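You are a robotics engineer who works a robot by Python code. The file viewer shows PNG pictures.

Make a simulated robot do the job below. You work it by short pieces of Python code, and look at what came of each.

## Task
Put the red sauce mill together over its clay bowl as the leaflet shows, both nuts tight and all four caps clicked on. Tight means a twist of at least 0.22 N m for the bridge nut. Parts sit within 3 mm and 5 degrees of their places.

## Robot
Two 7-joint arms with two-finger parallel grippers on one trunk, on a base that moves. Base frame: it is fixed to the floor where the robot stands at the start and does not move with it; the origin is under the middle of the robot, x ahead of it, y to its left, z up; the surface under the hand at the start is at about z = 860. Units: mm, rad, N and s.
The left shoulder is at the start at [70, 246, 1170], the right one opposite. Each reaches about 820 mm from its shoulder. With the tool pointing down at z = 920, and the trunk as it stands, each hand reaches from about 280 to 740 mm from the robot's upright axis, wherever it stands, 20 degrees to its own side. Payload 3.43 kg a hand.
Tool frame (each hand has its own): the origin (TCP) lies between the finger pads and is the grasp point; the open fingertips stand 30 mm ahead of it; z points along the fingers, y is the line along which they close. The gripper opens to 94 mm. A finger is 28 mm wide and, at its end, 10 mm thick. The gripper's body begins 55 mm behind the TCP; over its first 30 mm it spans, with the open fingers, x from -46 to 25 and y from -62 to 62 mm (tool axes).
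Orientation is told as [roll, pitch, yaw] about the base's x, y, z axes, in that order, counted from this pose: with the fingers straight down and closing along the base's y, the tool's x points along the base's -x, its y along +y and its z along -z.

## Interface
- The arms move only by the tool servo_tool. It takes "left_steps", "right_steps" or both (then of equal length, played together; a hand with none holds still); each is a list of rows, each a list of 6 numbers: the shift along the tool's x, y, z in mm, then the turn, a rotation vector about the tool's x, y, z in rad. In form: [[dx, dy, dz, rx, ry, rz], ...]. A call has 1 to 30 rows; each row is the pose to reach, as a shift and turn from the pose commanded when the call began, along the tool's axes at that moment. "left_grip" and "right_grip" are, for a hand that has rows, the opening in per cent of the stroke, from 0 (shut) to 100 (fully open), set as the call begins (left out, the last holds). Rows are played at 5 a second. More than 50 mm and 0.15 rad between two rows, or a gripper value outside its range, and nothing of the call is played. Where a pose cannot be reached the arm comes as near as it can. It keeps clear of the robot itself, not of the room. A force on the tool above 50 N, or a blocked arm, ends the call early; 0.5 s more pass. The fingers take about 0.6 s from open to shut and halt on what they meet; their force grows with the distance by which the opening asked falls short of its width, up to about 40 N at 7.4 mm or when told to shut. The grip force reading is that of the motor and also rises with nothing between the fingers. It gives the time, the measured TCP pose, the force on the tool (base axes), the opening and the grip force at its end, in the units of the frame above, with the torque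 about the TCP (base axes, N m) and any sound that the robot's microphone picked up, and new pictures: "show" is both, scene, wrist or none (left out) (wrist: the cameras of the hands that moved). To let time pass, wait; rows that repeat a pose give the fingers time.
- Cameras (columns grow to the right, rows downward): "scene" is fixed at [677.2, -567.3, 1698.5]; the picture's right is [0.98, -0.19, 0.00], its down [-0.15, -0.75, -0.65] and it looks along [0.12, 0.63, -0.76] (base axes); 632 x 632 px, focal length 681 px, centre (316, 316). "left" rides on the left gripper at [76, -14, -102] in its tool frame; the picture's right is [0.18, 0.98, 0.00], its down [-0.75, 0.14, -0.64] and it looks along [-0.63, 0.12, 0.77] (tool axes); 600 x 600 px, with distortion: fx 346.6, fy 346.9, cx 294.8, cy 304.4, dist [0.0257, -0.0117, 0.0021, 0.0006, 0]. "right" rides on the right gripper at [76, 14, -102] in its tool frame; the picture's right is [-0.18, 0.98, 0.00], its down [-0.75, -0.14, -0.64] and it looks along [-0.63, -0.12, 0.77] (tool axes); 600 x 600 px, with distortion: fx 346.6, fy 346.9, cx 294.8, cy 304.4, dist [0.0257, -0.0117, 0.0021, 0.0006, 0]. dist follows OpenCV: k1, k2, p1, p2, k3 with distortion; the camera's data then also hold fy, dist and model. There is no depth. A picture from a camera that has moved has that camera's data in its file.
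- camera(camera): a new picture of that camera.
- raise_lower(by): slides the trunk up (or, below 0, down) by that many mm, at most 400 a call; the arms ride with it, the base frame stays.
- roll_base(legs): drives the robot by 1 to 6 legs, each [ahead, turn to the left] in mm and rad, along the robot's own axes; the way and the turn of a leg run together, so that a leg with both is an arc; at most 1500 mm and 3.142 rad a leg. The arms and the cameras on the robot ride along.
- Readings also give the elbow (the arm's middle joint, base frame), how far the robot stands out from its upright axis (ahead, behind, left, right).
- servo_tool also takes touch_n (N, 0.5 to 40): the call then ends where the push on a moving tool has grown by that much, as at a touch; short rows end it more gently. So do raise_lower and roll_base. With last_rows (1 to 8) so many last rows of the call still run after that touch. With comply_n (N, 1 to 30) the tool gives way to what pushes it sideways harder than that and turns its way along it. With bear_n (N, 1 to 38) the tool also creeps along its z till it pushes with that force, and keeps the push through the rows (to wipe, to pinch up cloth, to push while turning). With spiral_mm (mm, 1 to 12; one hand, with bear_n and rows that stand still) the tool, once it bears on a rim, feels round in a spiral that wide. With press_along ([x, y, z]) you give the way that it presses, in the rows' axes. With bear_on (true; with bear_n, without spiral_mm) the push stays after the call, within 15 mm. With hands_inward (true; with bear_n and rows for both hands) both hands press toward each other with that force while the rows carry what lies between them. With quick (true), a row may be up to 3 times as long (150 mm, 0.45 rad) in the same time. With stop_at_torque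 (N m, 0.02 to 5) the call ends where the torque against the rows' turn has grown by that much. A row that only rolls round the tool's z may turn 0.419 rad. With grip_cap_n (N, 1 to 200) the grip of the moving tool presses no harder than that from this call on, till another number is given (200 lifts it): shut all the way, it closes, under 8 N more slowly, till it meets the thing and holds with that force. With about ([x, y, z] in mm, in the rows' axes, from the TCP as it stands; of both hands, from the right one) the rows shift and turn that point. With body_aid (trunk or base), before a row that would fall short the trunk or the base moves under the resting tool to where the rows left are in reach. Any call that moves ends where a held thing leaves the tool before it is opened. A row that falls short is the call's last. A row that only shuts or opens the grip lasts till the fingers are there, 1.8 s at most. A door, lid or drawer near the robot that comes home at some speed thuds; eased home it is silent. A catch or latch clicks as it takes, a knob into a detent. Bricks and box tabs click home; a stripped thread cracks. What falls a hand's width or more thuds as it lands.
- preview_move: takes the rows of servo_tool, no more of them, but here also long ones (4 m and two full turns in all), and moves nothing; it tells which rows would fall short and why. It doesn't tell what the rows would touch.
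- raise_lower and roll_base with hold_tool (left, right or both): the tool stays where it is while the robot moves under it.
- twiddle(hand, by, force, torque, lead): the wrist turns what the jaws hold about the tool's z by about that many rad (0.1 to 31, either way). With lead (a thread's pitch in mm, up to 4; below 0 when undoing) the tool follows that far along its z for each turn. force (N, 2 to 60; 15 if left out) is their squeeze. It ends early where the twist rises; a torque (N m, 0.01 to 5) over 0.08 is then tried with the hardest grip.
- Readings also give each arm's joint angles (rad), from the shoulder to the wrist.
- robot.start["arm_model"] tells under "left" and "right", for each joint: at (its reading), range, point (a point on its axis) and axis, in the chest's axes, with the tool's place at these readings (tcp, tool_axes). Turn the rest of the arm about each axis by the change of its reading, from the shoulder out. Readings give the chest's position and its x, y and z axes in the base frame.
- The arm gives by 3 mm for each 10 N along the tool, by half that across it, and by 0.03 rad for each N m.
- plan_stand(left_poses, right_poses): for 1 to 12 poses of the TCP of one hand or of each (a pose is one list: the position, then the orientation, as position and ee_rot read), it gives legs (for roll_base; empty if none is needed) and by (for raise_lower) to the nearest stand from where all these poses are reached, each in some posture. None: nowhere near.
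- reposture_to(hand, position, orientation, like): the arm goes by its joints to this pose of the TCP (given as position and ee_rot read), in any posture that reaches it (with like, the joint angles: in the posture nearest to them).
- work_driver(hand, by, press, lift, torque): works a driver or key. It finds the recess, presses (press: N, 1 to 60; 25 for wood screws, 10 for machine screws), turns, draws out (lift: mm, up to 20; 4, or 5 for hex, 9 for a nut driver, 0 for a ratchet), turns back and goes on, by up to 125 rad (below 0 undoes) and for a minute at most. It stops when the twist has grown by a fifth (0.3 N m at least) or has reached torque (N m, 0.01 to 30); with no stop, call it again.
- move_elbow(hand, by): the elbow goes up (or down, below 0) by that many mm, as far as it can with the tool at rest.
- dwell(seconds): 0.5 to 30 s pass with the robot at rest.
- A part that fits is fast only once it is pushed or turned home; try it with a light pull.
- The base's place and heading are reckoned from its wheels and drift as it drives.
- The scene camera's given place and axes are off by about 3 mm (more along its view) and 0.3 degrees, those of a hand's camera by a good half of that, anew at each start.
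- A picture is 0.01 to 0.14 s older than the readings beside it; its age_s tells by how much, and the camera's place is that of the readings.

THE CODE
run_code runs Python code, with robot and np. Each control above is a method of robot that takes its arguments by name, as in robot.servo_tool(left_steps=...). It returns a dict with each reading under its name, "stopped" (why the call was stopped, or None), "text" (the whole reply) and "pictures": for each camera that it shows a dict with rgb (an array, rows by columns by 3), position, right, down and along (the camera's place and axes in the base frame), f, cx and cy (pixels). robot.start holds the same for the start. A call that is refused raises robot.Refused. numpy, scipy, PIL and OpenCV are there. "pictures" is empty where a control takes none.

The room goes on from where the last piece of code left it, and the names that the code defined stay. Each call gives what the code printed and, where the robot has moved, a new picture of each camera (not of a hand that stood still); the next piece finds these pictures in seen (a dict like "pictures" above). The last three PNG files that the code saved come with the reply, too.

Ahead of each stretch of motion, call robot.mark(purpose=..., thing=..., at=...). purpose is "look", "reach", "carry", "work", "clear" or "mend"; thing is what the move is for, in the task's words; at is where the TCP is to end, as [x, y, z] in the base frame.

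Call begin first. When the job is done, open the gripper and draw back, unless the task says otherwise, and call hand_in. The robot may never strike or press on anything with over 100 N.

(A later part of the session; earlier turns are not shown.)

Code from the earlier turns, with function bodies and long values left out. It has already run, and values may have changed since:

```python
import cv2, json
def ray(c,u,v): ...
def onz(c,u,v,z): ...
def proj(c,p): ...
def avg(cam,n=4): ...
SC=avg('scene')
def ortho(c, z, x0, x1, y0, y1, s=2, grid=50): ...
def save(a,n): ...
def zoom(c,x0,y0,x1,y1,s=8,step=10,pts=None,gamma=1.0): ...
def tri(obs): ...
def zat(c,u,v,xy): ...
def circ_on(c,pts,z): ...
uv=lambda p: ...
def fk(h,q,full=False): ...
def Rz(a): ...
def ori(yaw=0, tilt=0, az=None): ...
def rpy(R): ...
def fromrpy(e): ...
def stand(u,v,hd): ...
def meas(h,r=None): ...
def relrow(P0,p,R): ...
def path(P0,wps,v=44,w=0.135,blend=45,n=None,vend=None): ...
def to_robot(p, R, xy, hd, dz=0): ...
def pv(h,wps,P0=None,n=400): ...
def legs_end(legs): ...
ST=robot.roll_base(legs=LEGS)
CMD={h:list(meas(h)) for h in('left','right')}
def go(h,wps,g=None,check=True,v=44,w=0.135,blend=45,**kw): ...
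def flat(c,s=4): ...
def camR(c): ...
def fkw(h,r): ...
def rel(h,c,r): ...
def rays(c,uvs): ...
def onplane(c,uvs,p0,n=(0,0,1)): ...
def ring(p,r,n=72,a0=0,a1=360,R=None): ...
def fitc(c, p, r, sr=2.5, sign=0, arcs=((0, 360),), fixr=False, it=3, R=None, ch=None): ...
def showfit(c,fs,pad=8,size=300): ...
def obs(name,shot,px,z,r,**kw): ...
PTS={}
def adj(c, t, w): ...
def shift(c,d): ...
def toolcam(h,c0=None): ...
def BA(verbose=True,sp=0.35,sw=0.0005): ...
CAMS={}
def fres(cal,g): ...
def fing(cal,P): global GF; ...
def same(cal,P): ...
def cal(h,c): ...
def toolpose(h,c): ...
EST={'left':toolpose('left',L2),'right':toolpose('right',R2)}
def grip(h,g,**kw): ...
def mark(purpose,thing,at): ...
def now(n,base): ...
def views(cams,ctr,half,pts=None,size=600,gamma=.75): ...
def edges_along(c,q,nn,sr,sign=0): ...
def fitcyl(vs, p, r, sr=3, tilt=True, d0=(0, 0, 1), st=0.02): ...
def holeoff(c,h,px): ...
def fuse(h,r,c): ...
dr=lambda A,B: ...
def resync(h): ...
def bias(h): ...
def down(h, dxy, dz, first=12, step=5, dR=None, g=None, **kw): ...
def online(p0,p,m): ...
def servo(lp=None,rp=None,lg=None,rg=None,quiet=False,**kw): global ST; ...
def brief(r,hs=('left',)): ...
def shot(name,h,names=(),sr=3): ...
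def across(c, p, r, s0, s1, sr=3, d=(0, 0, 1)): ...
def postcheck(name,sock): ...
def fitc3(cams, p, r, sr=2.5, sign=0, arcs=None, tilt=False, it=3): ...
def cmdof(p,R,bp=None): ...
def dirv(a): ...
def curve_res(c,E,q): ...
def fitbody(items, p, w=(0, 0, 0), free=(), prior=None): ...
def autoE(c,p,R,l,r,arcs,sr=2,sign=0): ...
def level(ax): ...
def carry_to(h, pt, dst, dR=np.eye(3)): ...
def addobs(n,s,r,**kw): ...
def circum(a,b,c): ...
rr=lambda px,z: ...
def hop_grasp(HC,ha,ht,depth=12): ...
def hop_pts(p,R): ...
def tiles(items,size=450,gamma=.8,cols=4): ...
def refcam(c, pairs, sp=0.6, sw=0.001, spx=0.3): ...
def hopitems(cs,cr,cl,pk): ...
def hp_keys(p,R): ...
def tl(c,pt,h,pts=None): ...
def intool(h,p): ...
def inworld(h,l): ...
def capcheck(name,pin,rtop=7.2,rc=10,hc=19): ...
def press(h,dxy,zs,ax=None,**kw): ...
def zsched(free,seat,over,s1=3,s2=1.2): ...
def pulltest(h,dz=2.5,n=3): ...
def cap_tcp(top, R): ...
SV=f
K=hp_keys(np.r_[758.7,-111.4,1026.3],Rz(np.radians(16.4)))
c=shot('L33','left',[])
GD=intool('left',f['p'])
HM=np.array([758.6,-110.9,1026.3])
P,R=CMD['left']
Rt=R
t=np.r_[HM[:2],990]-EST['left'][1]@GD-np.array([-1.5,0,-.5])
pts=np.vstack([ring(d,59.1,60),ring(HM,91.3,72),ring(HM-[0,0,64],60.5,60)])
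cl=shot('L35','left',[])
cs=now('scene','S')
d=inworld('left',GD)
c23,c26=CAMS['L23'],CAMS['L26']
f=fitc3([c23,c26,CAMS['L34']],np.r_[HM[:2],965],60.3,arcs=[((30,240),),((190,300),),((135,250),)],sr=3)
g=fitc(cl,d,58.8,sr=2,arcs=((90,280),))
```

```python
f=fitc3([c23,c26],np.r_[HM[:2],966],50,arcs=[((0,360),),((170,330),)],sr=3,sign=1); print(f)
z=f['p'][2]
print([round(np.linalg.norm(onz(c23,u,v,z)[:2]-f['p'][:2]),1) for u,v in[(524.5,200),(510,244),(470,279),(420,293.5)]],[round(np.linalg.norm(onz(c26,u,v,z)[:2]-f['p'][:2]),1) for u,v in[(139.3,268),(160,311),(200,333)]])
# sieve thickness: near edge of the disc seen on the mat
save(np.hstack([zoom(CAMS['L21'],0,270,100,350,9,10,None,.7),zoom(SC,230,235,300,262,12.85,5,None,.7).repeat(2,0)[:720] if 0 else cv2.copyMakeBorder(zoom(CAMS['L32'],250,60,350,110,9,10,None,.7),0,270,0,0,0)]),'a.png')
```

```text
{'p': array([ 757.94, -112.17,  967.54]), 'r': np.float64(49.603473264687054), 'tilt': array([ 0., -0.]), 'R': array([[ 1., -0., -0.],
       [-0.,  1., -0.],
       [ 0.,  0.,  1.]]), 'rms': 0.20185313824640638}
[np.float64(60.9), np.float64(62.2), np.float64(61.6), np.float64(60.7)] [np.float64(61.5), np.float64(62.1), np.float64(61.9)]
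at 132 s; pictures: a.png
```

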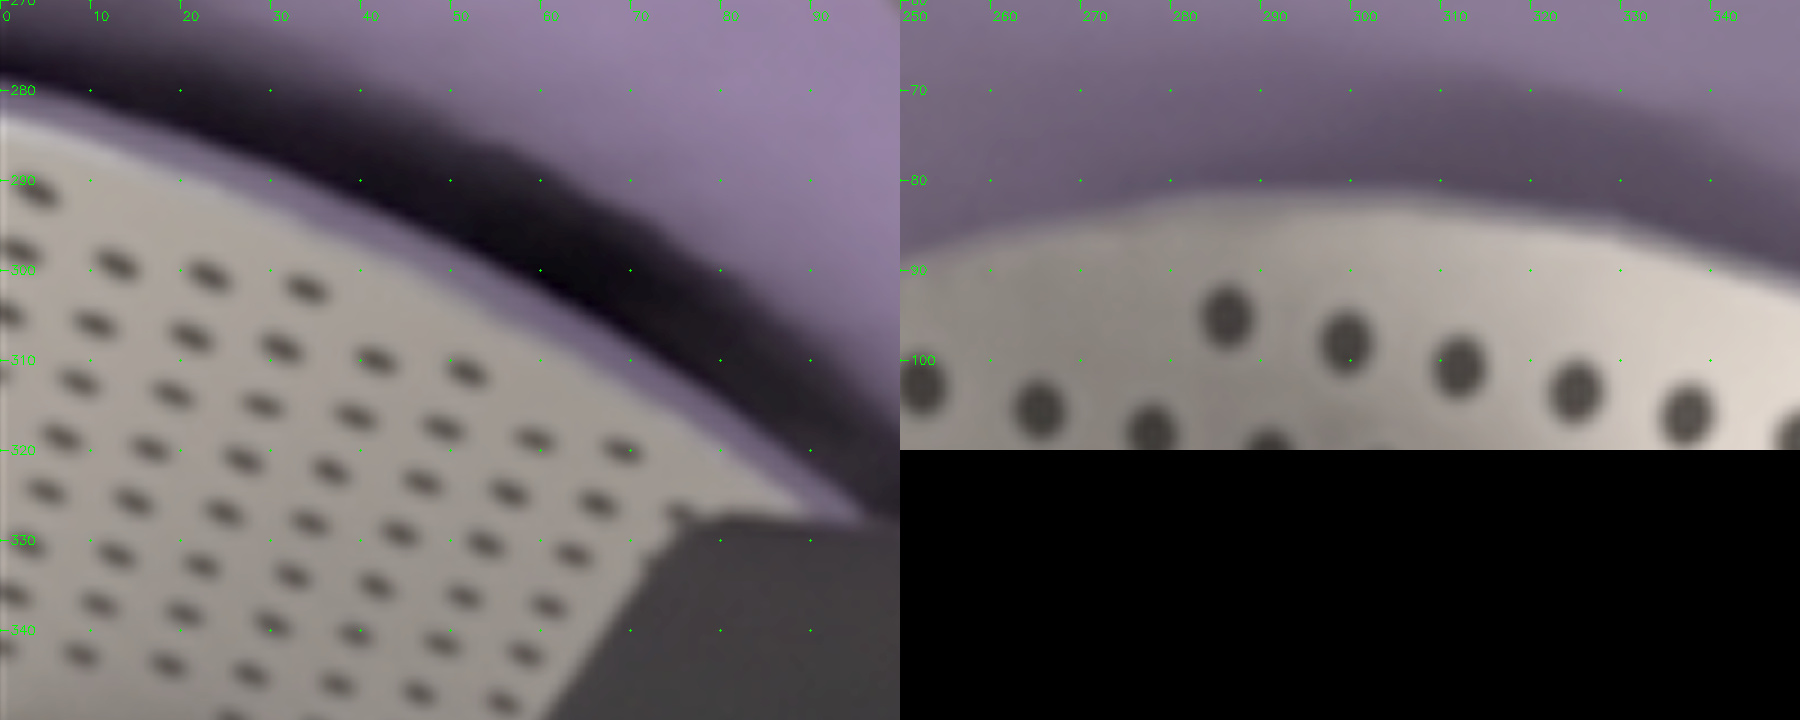

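```python
P,R=CMD['left']; ro=PTS['rotor']; print(ro,PTS['rhub'])
mark('clear','sieve',P+[0,0,110]); grip('left',30,quiet=True)
t,Rt=cmdof(np.r_[ro[:2],968],ori(8.5),np.array([-.5,0,-1.5]))
mark('reach','rotor',t)
go('left',[(P+[0,0,122],R,35),(t+[0,0,135],Rt,45),(t,Rt)])
cl=shot('L36','left',[]); cs=now('scene','S')
print('top in tool',intool('left',ro),across(cl,ro,6,-80,-25))
save(zoom(cl,150,130,450,380,4.5,10,proj(cl,np.vstack([ring(ro-[0,0,85.3],12,24),ring(ro-[0,0,20],6,24),ring(ro,2.5,12)])),.75),'a.png')
hub=np.array([757.6,-111.5,983.2])
f=fitc(cs,hub,4.5,sign=1,sr=2); g=fitc(cs,hub-[0,0,13.3],58.8,sr=1.5,arcs=((-20,200),)); print(f['p'],f['r'],g['p'],g['r'])
save(views([cs],hub,80,np.vstack([ring(hub,4.5,12),ring(hub-[0,0,13.3],58.8,40)]),700),'b.png')
```

```text
[783.45 168.83 996.17] [783.33 169.1  910.54]
left rows 14 at [783.76 168.79 968.8 ] minus cmd [-0.2  -0.04 -0.7 ] [-0.16 -0.09 -0.  ]
t 135.5 stopped: None
  rpy [-0.17 -0.17  8.48] F [-0.4, -0.2, 0.0] T [0.01, -0.03, -0.02] w 30.3 g 0.1 q [1.691, 1.225, 1.396, 1.864, -0.983, -1.81, 1.487] elb [523.1, 381.4, 1182.9]
  >> left joints allow a turn about the tool's z of: [4.538, -1.571]
top in tool [  0.26   0.   -27.37] (array([-0.34,  0.94,  0.  ]), np.float64(0.0005866516401602517), np.float64(5.921536039047217))
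[ 758.71 -111.37  983.2 ] 4.334091352445742 [ 758.63 -111.61  969.9 ] 59.04640218946987
at 135 s; pictures: scene, left, a.png, b.png
```

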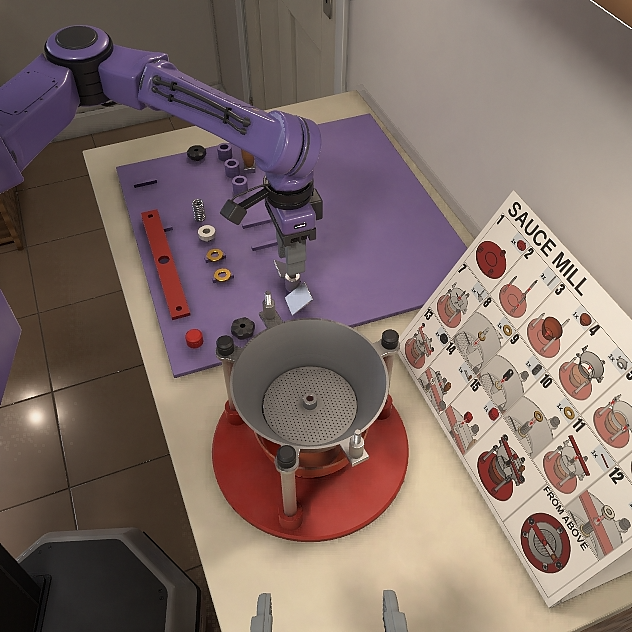

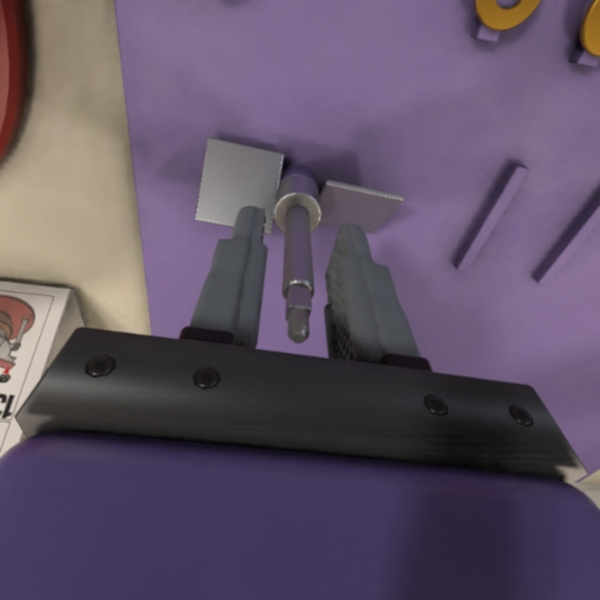

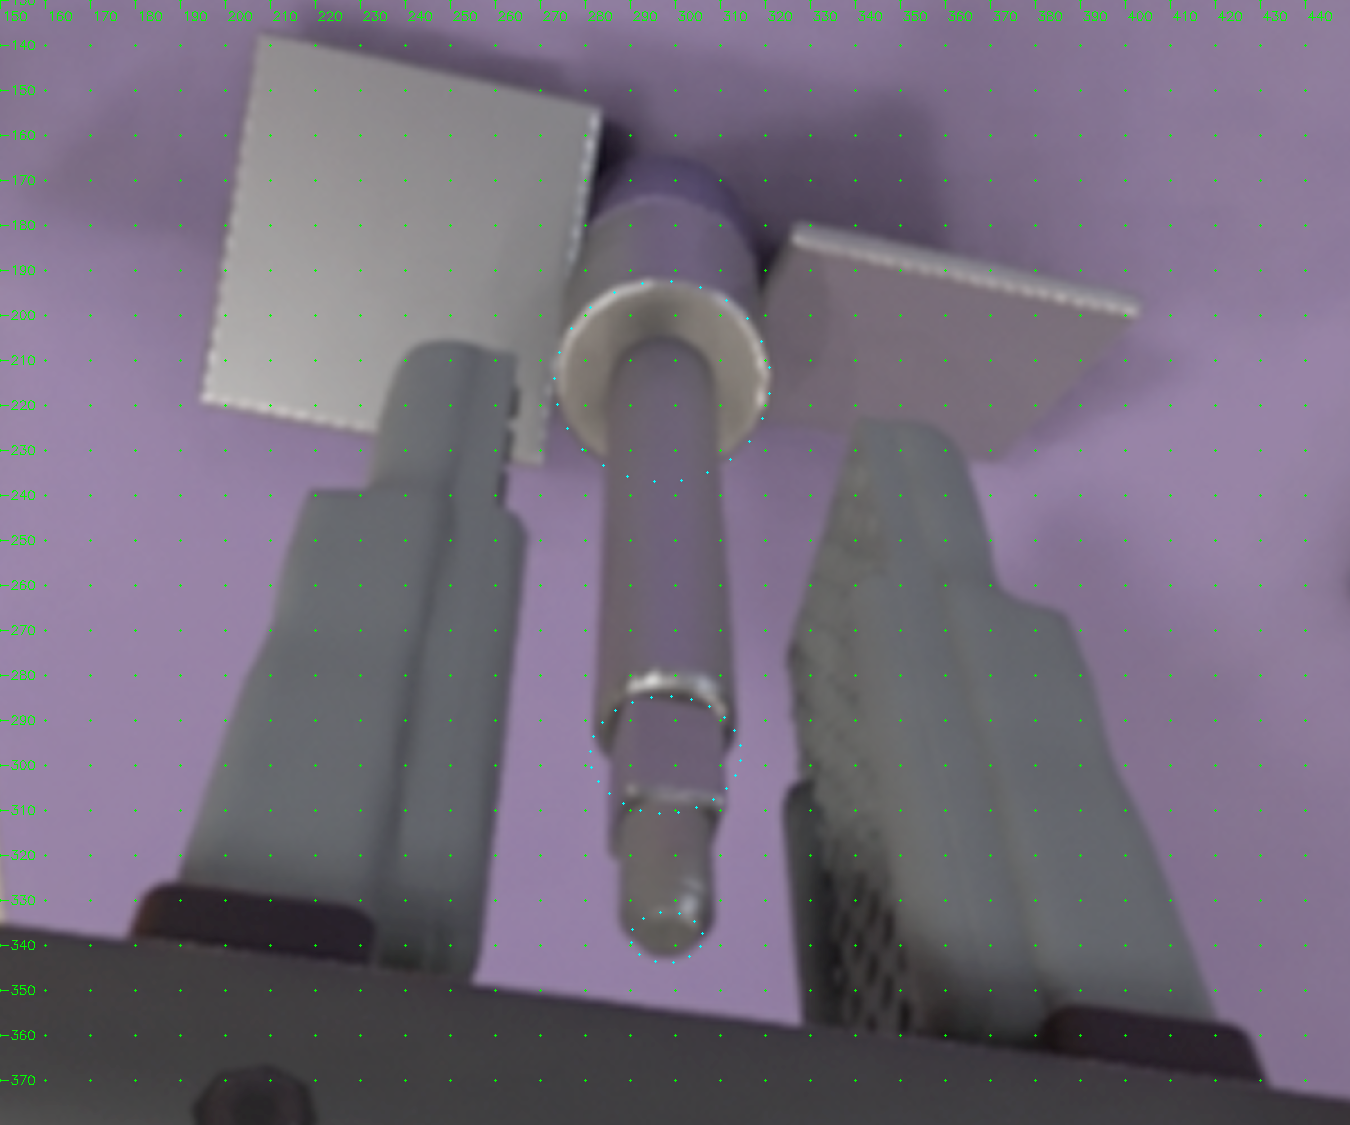

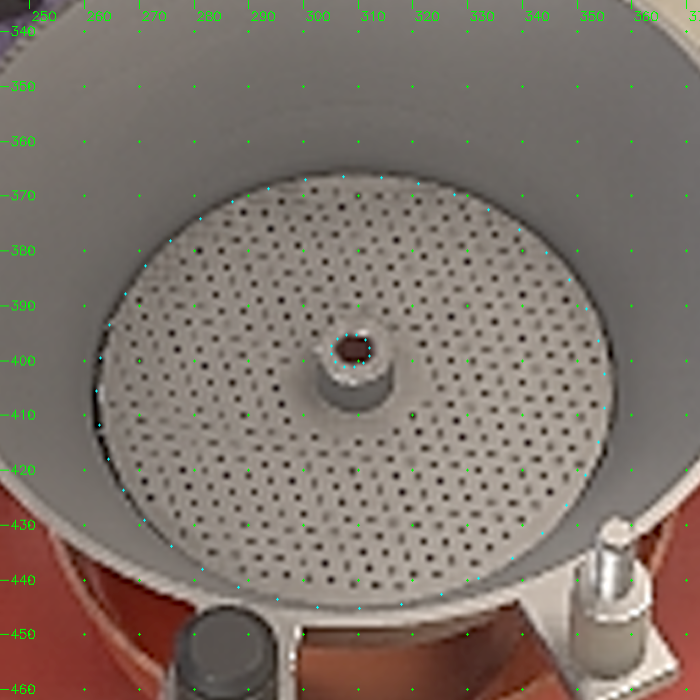

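```python
a=onplane(cl,[(207.5,138),(283.5,154)],[0,0,873]); b=onplane(cl,[(326.5,183),(403,199.5)],[0,0,913]); print(a,b,[np.degrees(np.arctan2(*(q[1]-q[0])[1::-1])) for q in(a,b)])
grip('left',0)
c=shot('L37','left',[]); f=fitc(c,PTS['rhub'],11.9,sr=3,sign=-1,arcs=((70,300),)); print(f['p'],f['r'],f['rms']); GR=intool('left',f['p']); print('hub top in tool',GR)
hub=np.array([758.4,-111.4,983.2])
P,R=CMD['left']; dR=Rz(np.radians(7.9)); Rt=dR@R
t=np.r_[hub[:2],1052]-dR@EST['left'][1]@GR-np.array([-1.3,-.7,-1.5])
mark('carry','rotor',t)
go('left',[(P+[0,0,225],R,60),(t+[0,0,85],Rt,35),(t,Rt)])
cl=shot('L38','left',[]); cr=shot('R38','right',[]); cs=now('scene','S')
h=inworld('left',GR); print(h)
pts=np.vstack([ring(hub,4.5,12),ring(hub,8.5,16),ring(h,12,24),ring(h-[0,0,25],12,24),ring(h-[0,0,40],4,12)])
save(np.vstack([views([cl,cr,cs],h-[0,0,40],55,pts,620,.7),views([cl,cr,cs],h-[0,0,40],55,None,620,.7)]),'a.png')
```

```text
[[774.62 114.96 873.  ]
 [768.86 155.8  873.  ]] [[762.61 175.86 913.  ]
 [757.94 213.42 913.  ]] [np.float64(98.02735863718327), np.float64(97.09667052920149)]
left rows 1 at [783.76 168.8  968.61] minus cmd [-0.2  -0.03 -0.89] [-0.16 -0.09  0.  ]
t 136.0 stopped: None
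  rpy [-0.17 -0.17  8.48] F [0.3, 0.9, 0.6] T [-0.02, 0.01, 0.0] w 11.3 g 39.9 q [1.691, 1.225, 1.395, 1.864, -0.983, -1.81, 1.487] elb [526.2, 380.4, 1180.3]
  >> left joints allow a turn about the tool's z of: [4.538, -1.571]
[782.99 168.47 910.54] 11.677231229219801 0.10067188923766979
hub top in tool [ 0.88 -0.05 58.06]
left rows 15 at [ 759.43 -111.59 1111.47] minus cmd [-0.98 -1.33 -0.1 ] [-0.15 -0.25 -0.12]
t 139.5 stopped: None
  rpy [-0.11 -0.23 16.33] F [0.8, -0.4, -0.7] T [-0.02, 0.02, -0.03] w 11.3 g 40.4 q [1.99, 0.438, 1.424, 1.569, -0.559, -1.958, 2.173] elb [627.5, 196.6, 1279.3]
  >> left joints allow a turn about the tool's z of: [5.76, -1.92]
[ 758.85 -112.03 1053.4 ]
at 140 s; pictures: scene, left, a.png
```

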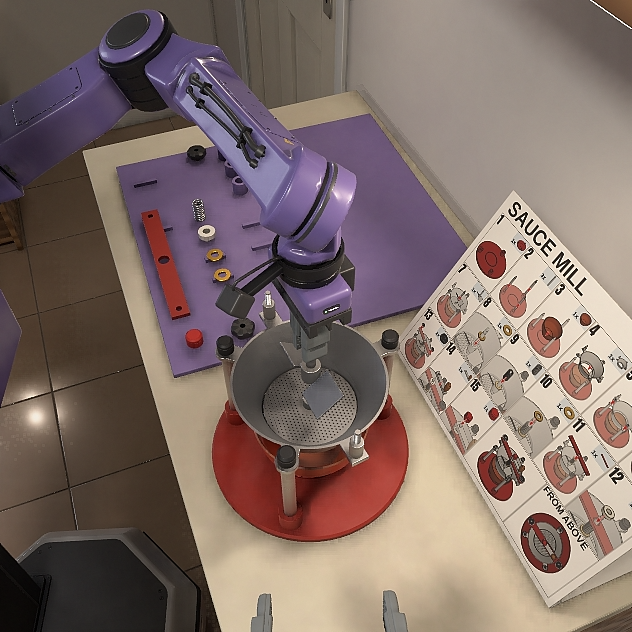

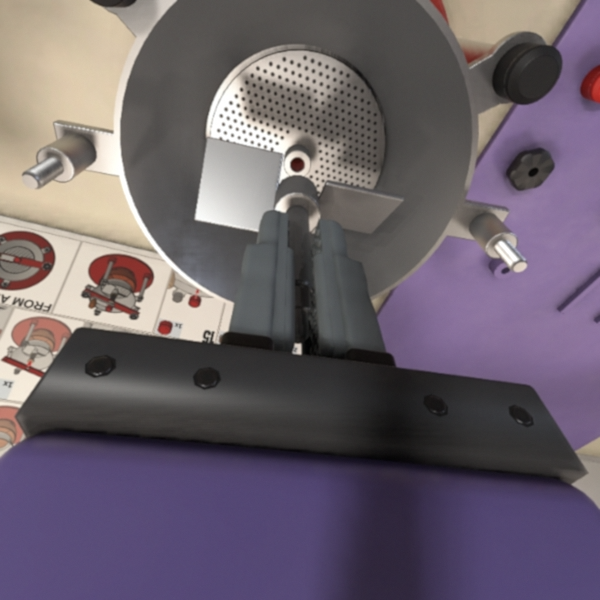

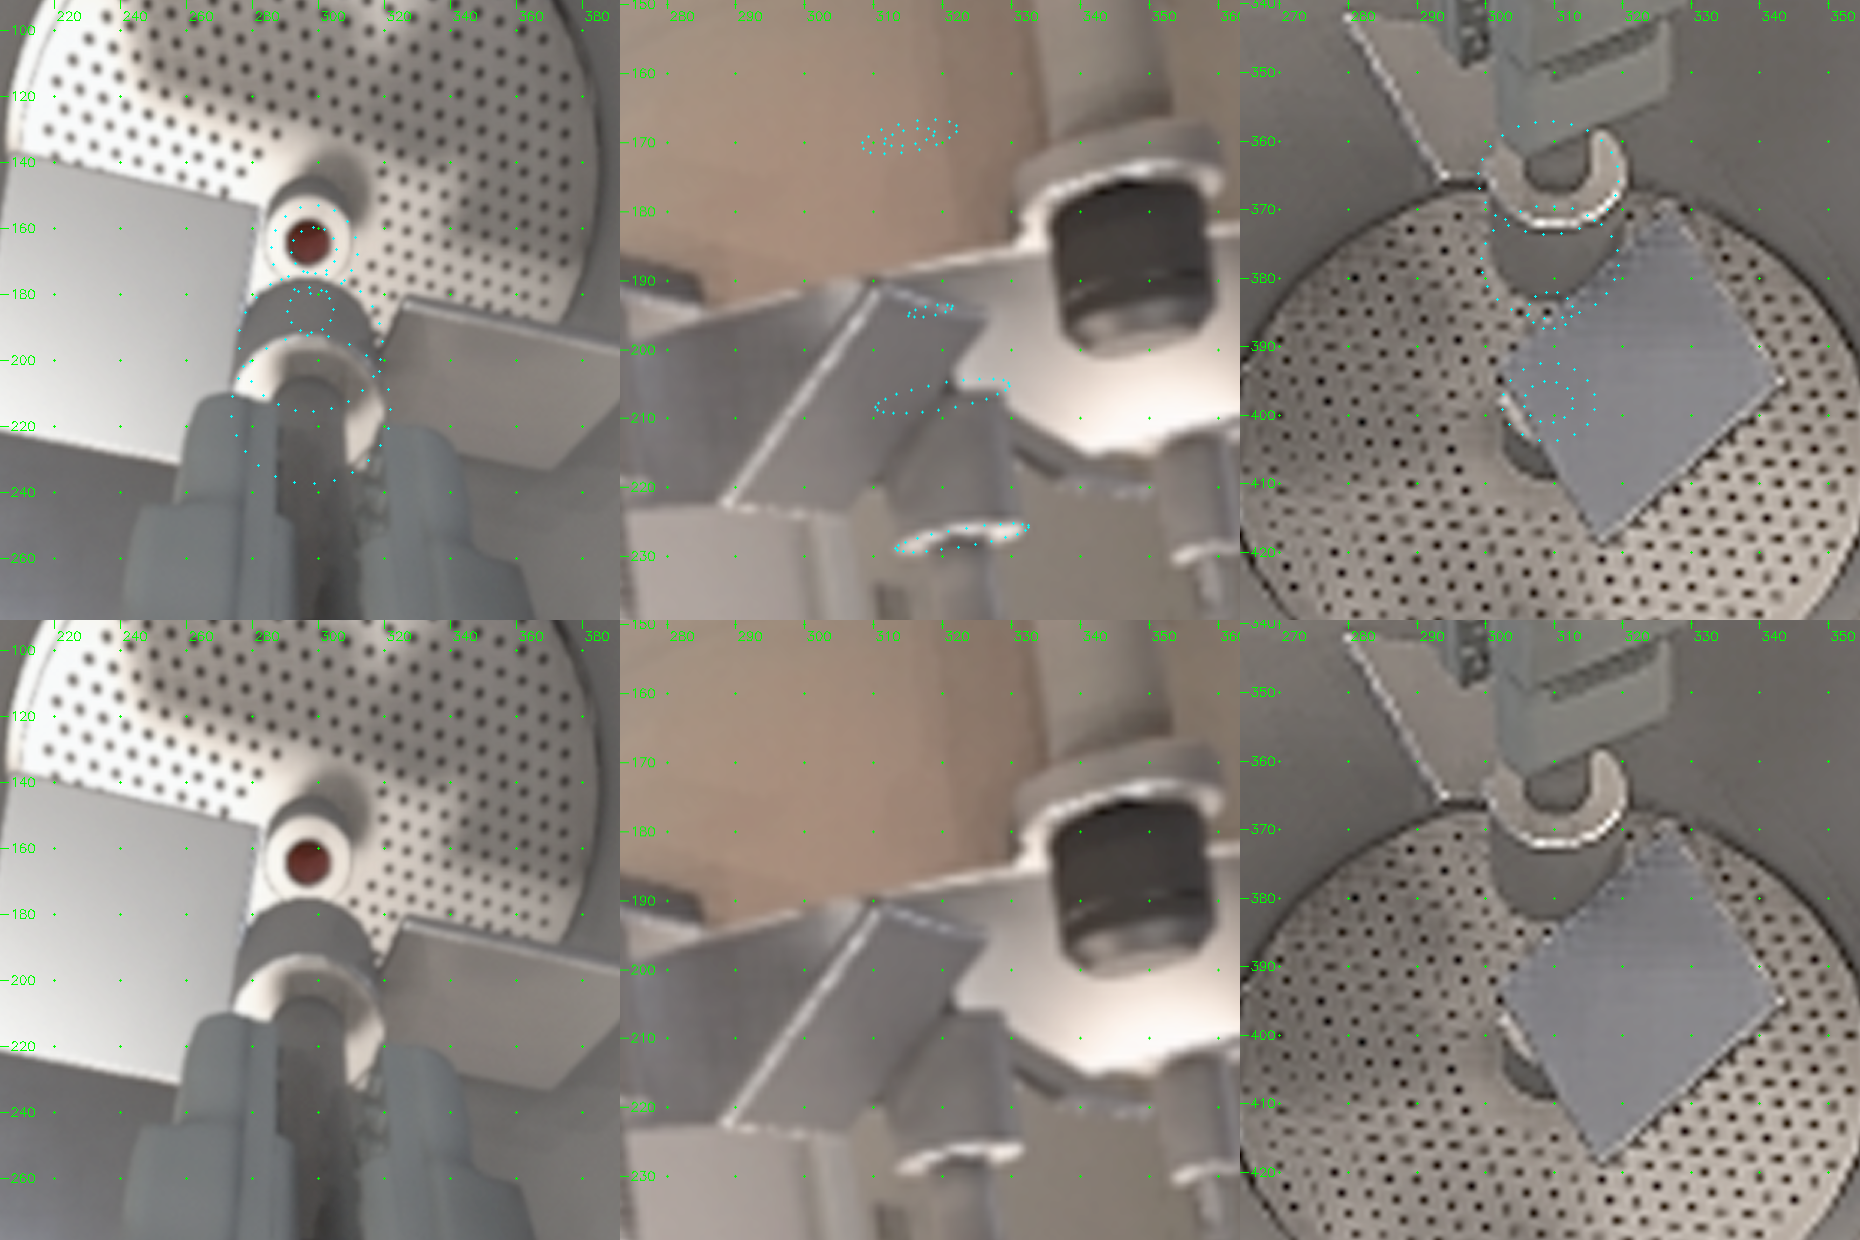

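```python
f=fitc(cl,hub,4.5,sign=1,sr=3); print('hole',f['p'],f['r'],f['rms'])
g=fitc(cl,h,11.7,sr=2,arcs=((100,290),),fixr=True); print('rotor hub',g['p'],g['rms'])
g2=fitc(cl,h-[0,0,24],11.7,sr=2,arcs=((130,260),),fixr=True); print('rotor hub foot',g2['p'],g2['rms'])
gs=fitc(cs,h,11.9,sr=1.5,arcs=((170,380),),fixr=True,sign=-1); print('scene',gs['p'])
ax=EST['left'][1][:,2]; tip=g['p']+ax*38; e=(tip-f['p'])[:2]; print('tip minus hole',e,ax)
for k,px in(('sR',(30,180.5)),('sL',(520,266.5))):
    q=fitc(cl,onz(cl,*px,1070.3),3,sr=2.5); print(k,q['p'],q['r'],q['rms'],K[k])
```

```text
hole [ 757.68 -113.08  983.2 ] 4.5804561774283385 0.04788218826883903
rotor hub [ 758.57 -112.53 1053.4 ] 0.16052828282371054
rotor hub foot [ 759.35 -112.77 1029.4 ] 0.04993670792741457
scene [ 760.46 -111.04 1053.4 ]
tip minus hole [1.05 0.45] [ 0. -0. -1.]
sR [ 788.73 -221.59 1070.3 ] 2.8539721436704064 0.06654770668891764 [ 790.38 -219.04 1070.1 ]
sL [ 726.     -6.82 1070.3 ] 2.9822440509951127 0.07131874598176367 [ 727.02   -3.76 1070.1 ]
at 140 s; pictures: none, as the robot has not moved
```

```python
mark('carry','rotor',EST['left'][0]+[-1.3,-.4,-46])
press('left',[-1.3,-.4],[8,16,23,28]+list(np.arange(31,54,2.5)),touch_n=6)
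h=inworld('left',GR); print(h)
cl=shot('L39','left',[]); cs=now('scene','S')
save(np.hstack([zoom(cl,150,60,450,360,3,20,None,.7),views([cs],h-[0,0,20],75,None,900)]),'a.png')
```

```text
left rows 14 at [ 757.71 -110.9  1065.47] minus cmd [-1.4  -0.24  0.  ] [-0.15 -0.33 -0.08]
t 143.2 stopped: stopped in row 14 (left hand): the force on the tool changed by as much as was asked; the commanded pose now lies on the row's line, as far along as the tool got
  rpy [-0.11 -0.23 16.33] F [0.7, -0.9, 0.4] T [0.05, 0.0, -0.01] w 11.3 g 39.4 q [1.913, 0.454, 1.396, 1.627, -0.681, -1.857, 2.154] elb [635.3, 199.0, 1258.5]
  >> left joints allow a turn about the tool's z of: [5.76, -1.92]
[ 757.21 -111.35 1007.4 ]
at 143 s; pictures: scene, left, a.png
```

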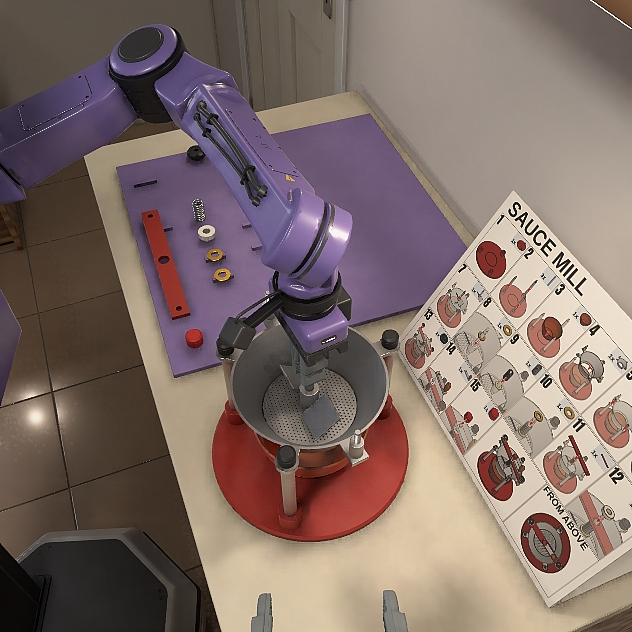

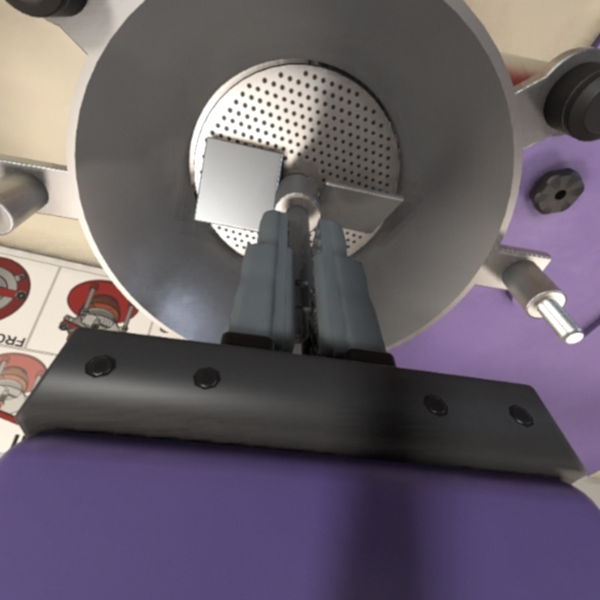

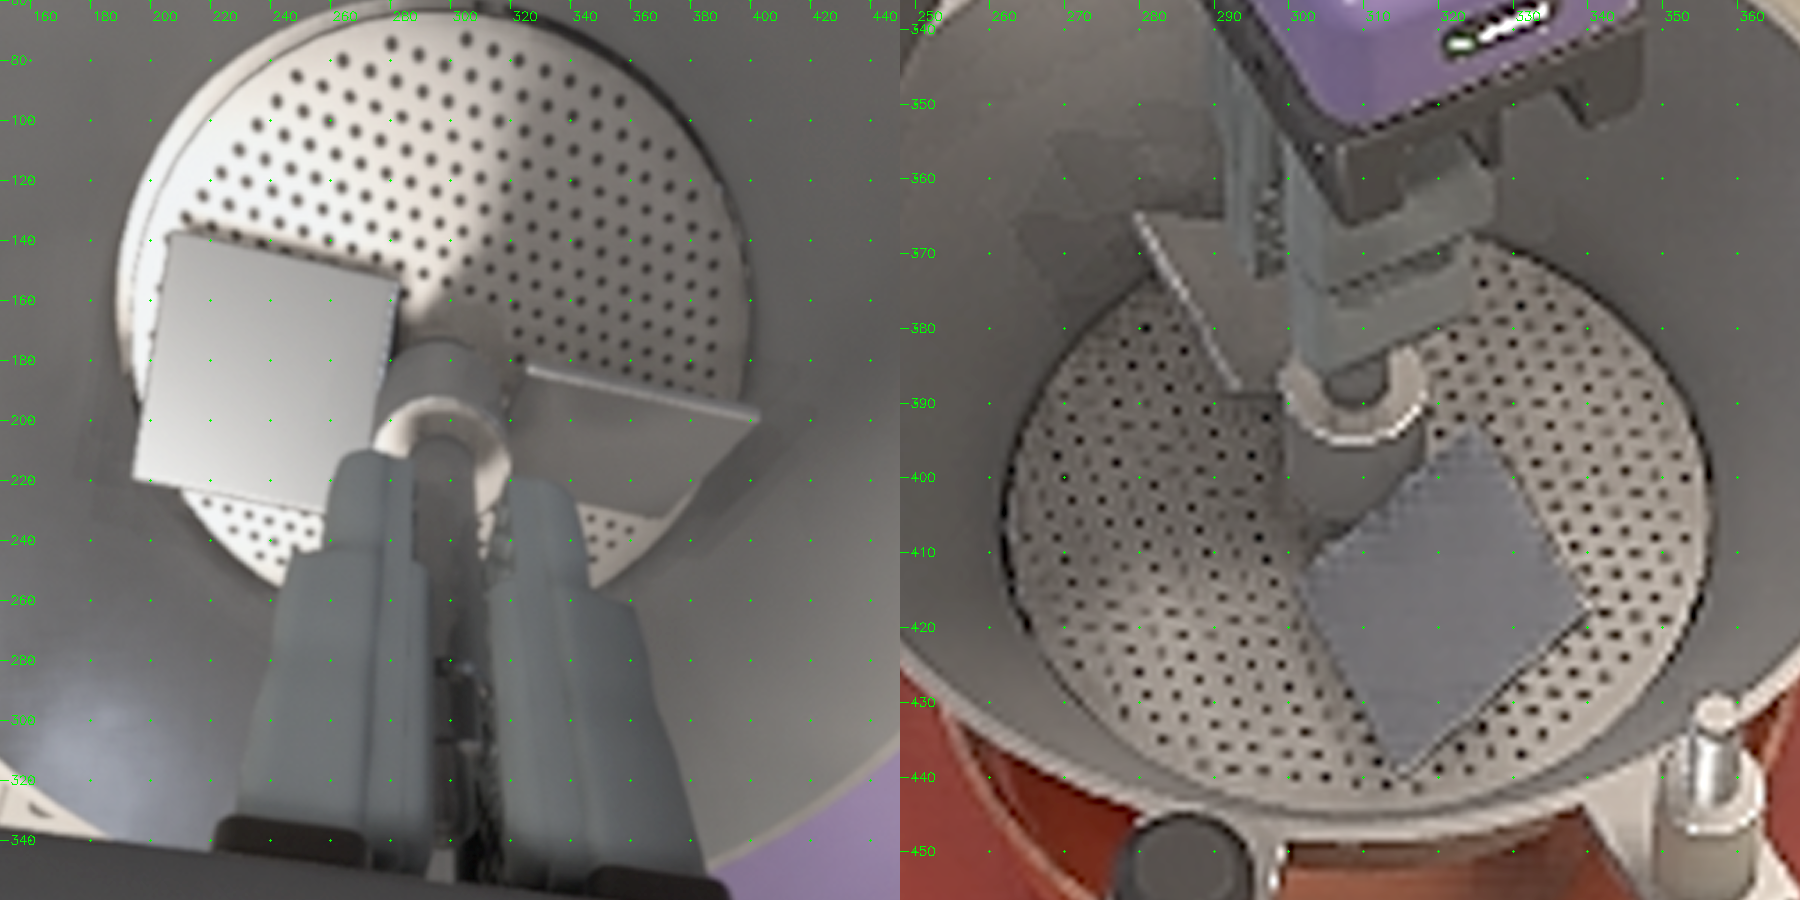

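```python
c8,c21,c36=CAMS['L8'],CAMS['L21'],CAMS['L36']
w1=tri([(CAMS['S'],221.8,274.3),(c8,574.5,261)])[0]; w2=tri([(CAMS['S'],214.2,253.9),(CAMS['L0'],195.5,266.9)])[0]; print(w1,w2)
W1=fitc3([CAMS['S'],c8,c36],w1,14,arcs=[((10,170),),((-60,120),),((-60,60),)],sr=2.5,sign=-1); print(W1['p'],W1['r'],W1['rms'])
W1i=fitc3([CAMS['S'],c8],w1,6.8,sr=2,sign=1); print(W1i['p'],W1i['r'],W1i['rms'])
W2=fitc3([CAMS['S'],CAMS['L0'],CAMS['L1']],w2,14,arcs=[((10,170),),((-80,80),),((-50,50),)],sr=2.5,sign=-1); print(W2['p'],W2['r'],W2['rms'])
sp_=tri([(CAMS['S'],196.8,202),(CAMS['L0'],274.9,280.8),(c21,122,261)]); print(sp_); SPR=sp_[0]
print(PTS['bush'])
pts=np.vstack([ring(W1['p'],W1['r'],24),ring(W1['p'],6.8,16),ring(W2['p'],W2['r'],24),ring(SPR,9.5,24),ring(np.r_[SPR[:2],869.5],9.5,24),ring(PTS['bush'],15,24)])
save(np.vstack([np.hstack([views([c8,c36,CAMS['S']],W1['p'],30,pts,600)]),np.hstack([views([c21],SPR-[0,0,20],35,pts,600),views([c21],PTS['bush'],35,pts,600),views([CAMS['R3']],W2['p'],50,None,600)])]),'a.png')
```

```text
[673.81 223.45 880.84] [666.18 271.96 882.28]
[674.17 222.17 882.15] 13.766268501369362 0.19737671181158783
[674.05 222.72 881.51] 6.575263121127844 0.10320297458361763
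Traceback (most recent call last):
  File "code36", line 9, in fitc3
    f=fitc(c,p,r,sr=sr if k==0 else 1.5,sign=sign,arcs=arcs[j] if arcs else((0,360),),it=1,R=R); D.append((c,f['E']))
  File "code18", line 31, in fitc
    Q=(onplane(c,E,p,Rm[:,2])-p)@Rm
       ~~~~~~~^^^^^^^^^^^^^^^
  File "code18", line 11, in onplane
    n=np.array(n,float); d=rays(c,uvs); t=((np.array(p0)-c['position'])@n)/(d@n); return c['position']+d*t[:,None]
                           ~~~~^^^^^^^
  File "code18", line 7, in rays
    xy=cv2.undistortPointsIter(uvs[:,None,:],K,c['dist'],None,None,(3,30,1e-9))[:,0]
       ~~~~~~~~~~~~~~~~~~~~~~~^^^^^^^^^^^^^^^^^^^^^^^^^^^^^^^^^^^^^^^^^^^^^^^^^
cv2.error: OpenCV(4.12.0) /io/opencv/modules/calib3d/src/undistort.dispatch.cpp:347: error: (-215:Assertion failed) CV_IS_MAT(_src) && CV_IS_MAT(_dst) && (_src->rows == 1 || _src->cols == 1) && (_dst->rows == 1 || _dst->cols == 1) && _src->cols + _src->rows - 1 == _dst->rows + _dst->cols - 1 && (CV_MAT_TYPE(_src->type) == CV_32FC2 || CV_MAT_TYPE(_src->type) == CV_64FC2) && (CV_MAT_TYPE(_dst->type) == CV_32FC2 || CV_MAT_TYPE(_dst->type) == CV_64FC2) in function 'cvUndistortPointsInternal'
at 143 s; pictures: none, as the robot has not moved
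```

```python
WA=np.array([674.1,222.5,881.8])
P,R=CMD['left']
mark('clear','rotor',P+[0,0,75]); grip('left',40,quiet=True)
t,Rt=cmdof(np.r_[WA[:2],907],ori(8.5),np.array([0,0,-1.8]))
wps=[(P+[0,0,88],R,20),(np.array([715,90,1135]),Rt,60),(t+[0,0,90],Rt,45),(t,Rt)]
mark('reach','washer',t)
go('left',wps)
cl=shot('L40','left',[]); cr=shot('R40','right',[]); cs=now('scene','S')
f=fitc(cl,WA,6.6,sr=4,arcs=((100,260),)); g=fitc(cl,WA,13.9,sr=4,sign=-1,arcs=((-60,60),)); print(f['p'],f['r'],f['rms'],g['p'],g['r'],g['rms'],intool('left',WA))
TOP=np.array([758,-111.4,1093.])
save(np.hstack([views([cl],WA,40,np.vstack([ring(WA,13.9,24),ring(WA,6.6,16)]),640),views([cr,cs],TOP-[0,0,25],45,np.vstack([ring(TOP,2.5,12),ring(TOP-[0,0,22],6,16)]),640)]),'a.png')
```

```text
left rows 15 at [673.83 222.19 908.48] minus cmd [-0.27 -0.31 -0.32] [-0.   -0.13 -0.08]
t 147.4 stopped: None
  rpy [ 0.   -0.06  8.48] F [0.4, 0.5, 0.1] T [0.01, 0.01, 0.04] w 40.3 g 0.1 q [1.88, 1.642, 1.033, 2.232, -1.222, -1.682, 1.405] elb [410.5, 423.3, 1156.5]
  >> left joints allow a turn about the tool's z of: [4.363, -1.571]
[673.08 222.02 881.8 ] 6.419431728562599 0.1035648760833733 [678.7  222.25 881.8 ] 9.806357568299674 0.5972921928183503 [-0.25  0.28 26.68]
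at 147 s; pictures: scene, left, a.png
```

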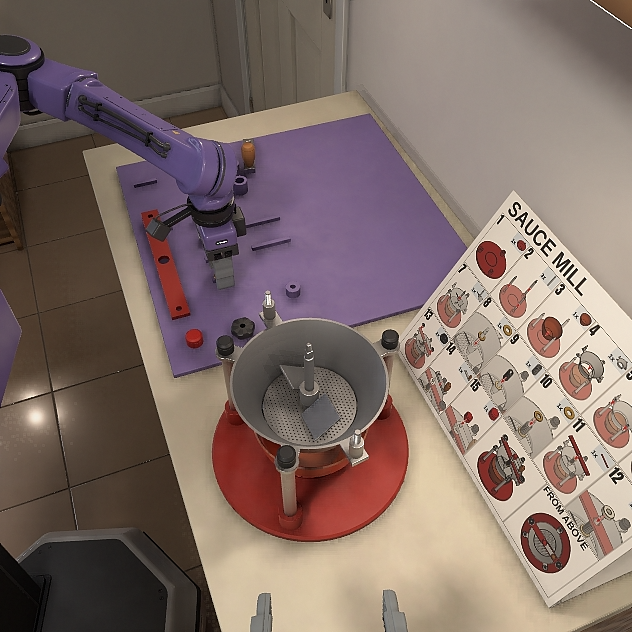

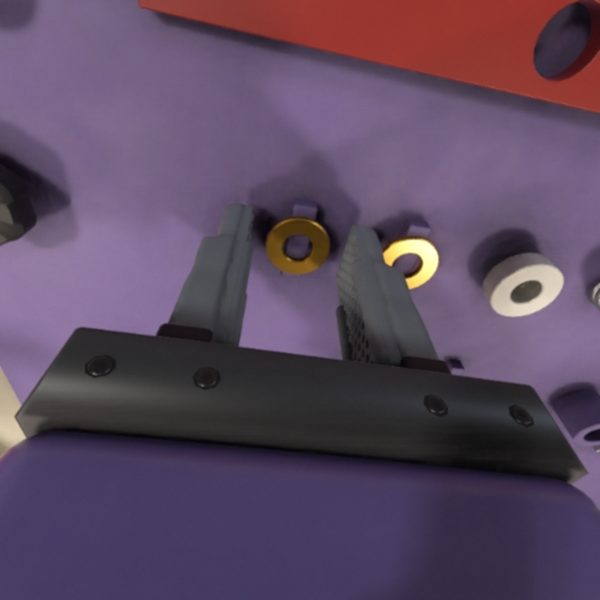

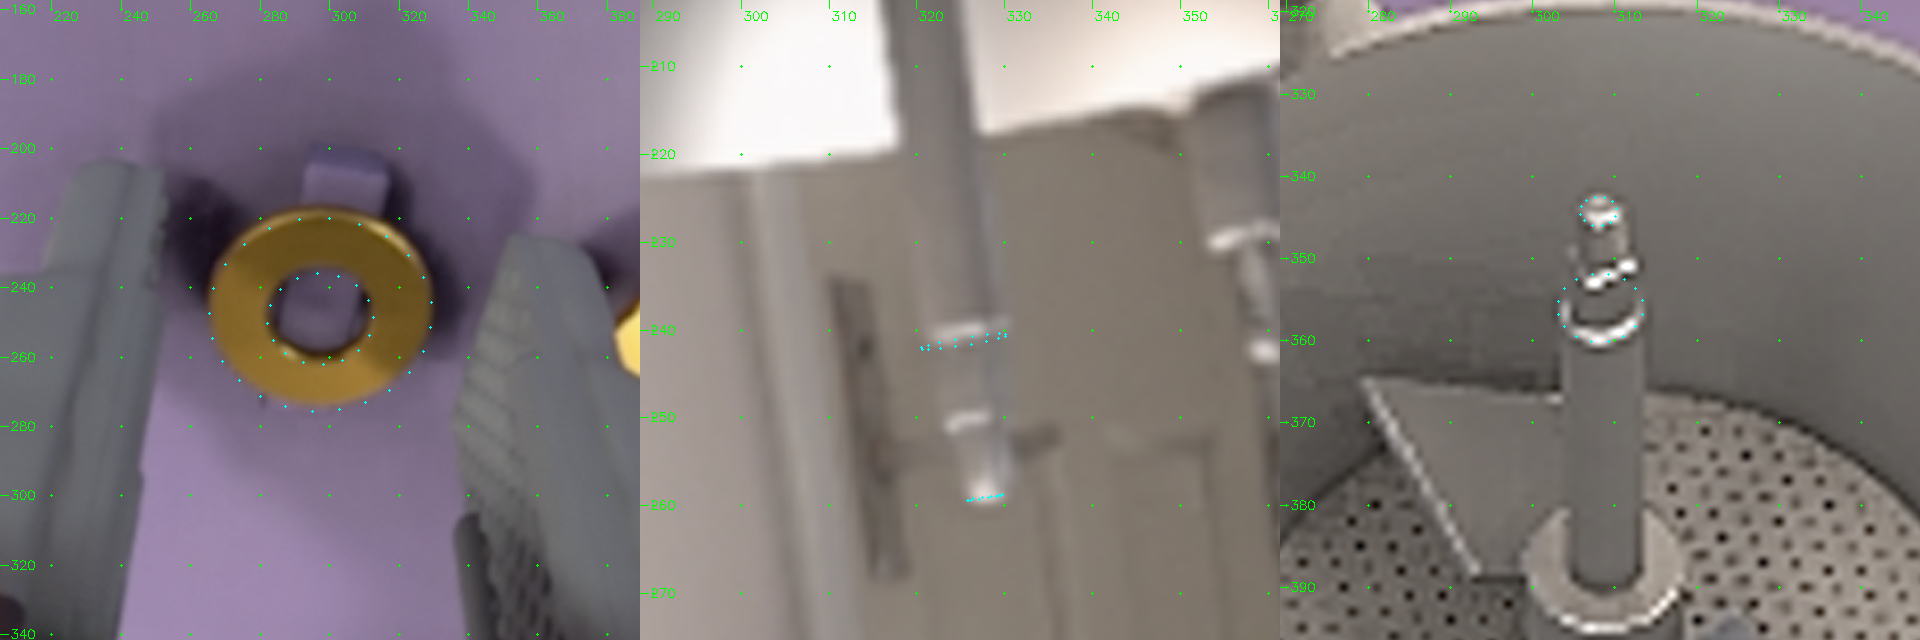

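```python
P,R=CMD['left']; servo(lp=[(P-[0,0,2.5],R)],quiet=True)
grip('left',0)
c=shot('L41','left',[]); f=fitc(c,WA+[-.8,-.3,0],6.6,sr=3,sign=1,arcs=((-70,70),(110,250))); g=fitc(c,f['p'],13.9,sr=2.5,sign=-1,arcs=((-55,55),(130,165),(205,235)))
print(f['p'],f['r'],f['rms'],g['p'],g['r'],g['rms']); GW=intool('left',g['p']); print('washer in tool',GW,intool('left',f['p']))
assert 26<ST['left_width']<29
P,R=CMD['left']; Rt=Rz(np.radians(7.9))@R
t=TOP+[0,0,22]-Rt@GW-np.array([-1.2,-.5,-.5])
mark('carry','washer',t)
go('left',[(P+[0,0,120],R,60),(np.array([720,60,1150]),Rt,70),(t+[-3,15,12],Rt,10),(t,Rt)])
def ringcheck(name,G,ri,ro_,top=None):
    cl=shot('L'+name,'left',[]); cr=shot('R'+name,'right',[]); cs=now('scene','S'); top=TOP if top is None else top
    w=inworld('left',G); print('part',w,'minus top',w-top)
    pts=np.vstack([ring(w,ri,16),ring(w,ro_,24),ring(top,2.5,12),ring(top-[0,0,23],6,16)])
    save(np.vstack([views([cl,cr],top+[0,0,5],35,pts,800,.7),views([cl,cr],top+[0,0,5],35,None,800,.7)]),'a.png'); return cl,cr,cs,w
cl,cr,cs,w=ringcheck('42',GW,6.6,13.9)
```

```text
left rows 1 at [674.3  221.47 905.91] minus cmd [ 0.2  -1.03 -0.39] [ 0.   -0.07 -0.02]
t 148.5 stopped: None
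  rpy [ 0.   -0.06  8.48] F [0.3, 0.1, 0.7] T [-0.01, 0.0, 0.02] w 26.9 g 39.8 q [1.878, 1.641, 1.028, 2.231, -1.23, -1.672, 1.401] elb [411.6, 422.4, 1158.7]
  >> left joints allow a turn about the tool's z of: [4.363, -1.571]
[674.49 221.32 881.8 ] 6.547077221031984 0.33251060693157186 [674.37 221.54 881.8 ] 14.155517424373235 0.23797866085234187
washer in tool [-0.04  0.07 24.11] [-0.13 -0.18 24.11]
left rows 13 at [ 757.07 -112.66 1139.  ] minus cmd [-2.11 -1.68 -0.61] [-0.05  0.1  -0.  ]
t 151.6 stopped: None
  rpy [ 0.11  0.17 16.39] F [0.4, -0.5, 0.0] T [0.03, 0.01, -0.02] w 26.9 g 39.8 q [2.021, 0.421, 1.45, 1.532, -0.487, -2.03, 2.206] elb [623.2, 191.9, 1291.2]
  >> left joints allow a turn about the tool's z of: [5.76, -1.745]
part [ 757.05 -112.6  1114.89] minus top [-0.95 -1.2  21.89]
at 152 s; pictures: scene, left, a.png
```

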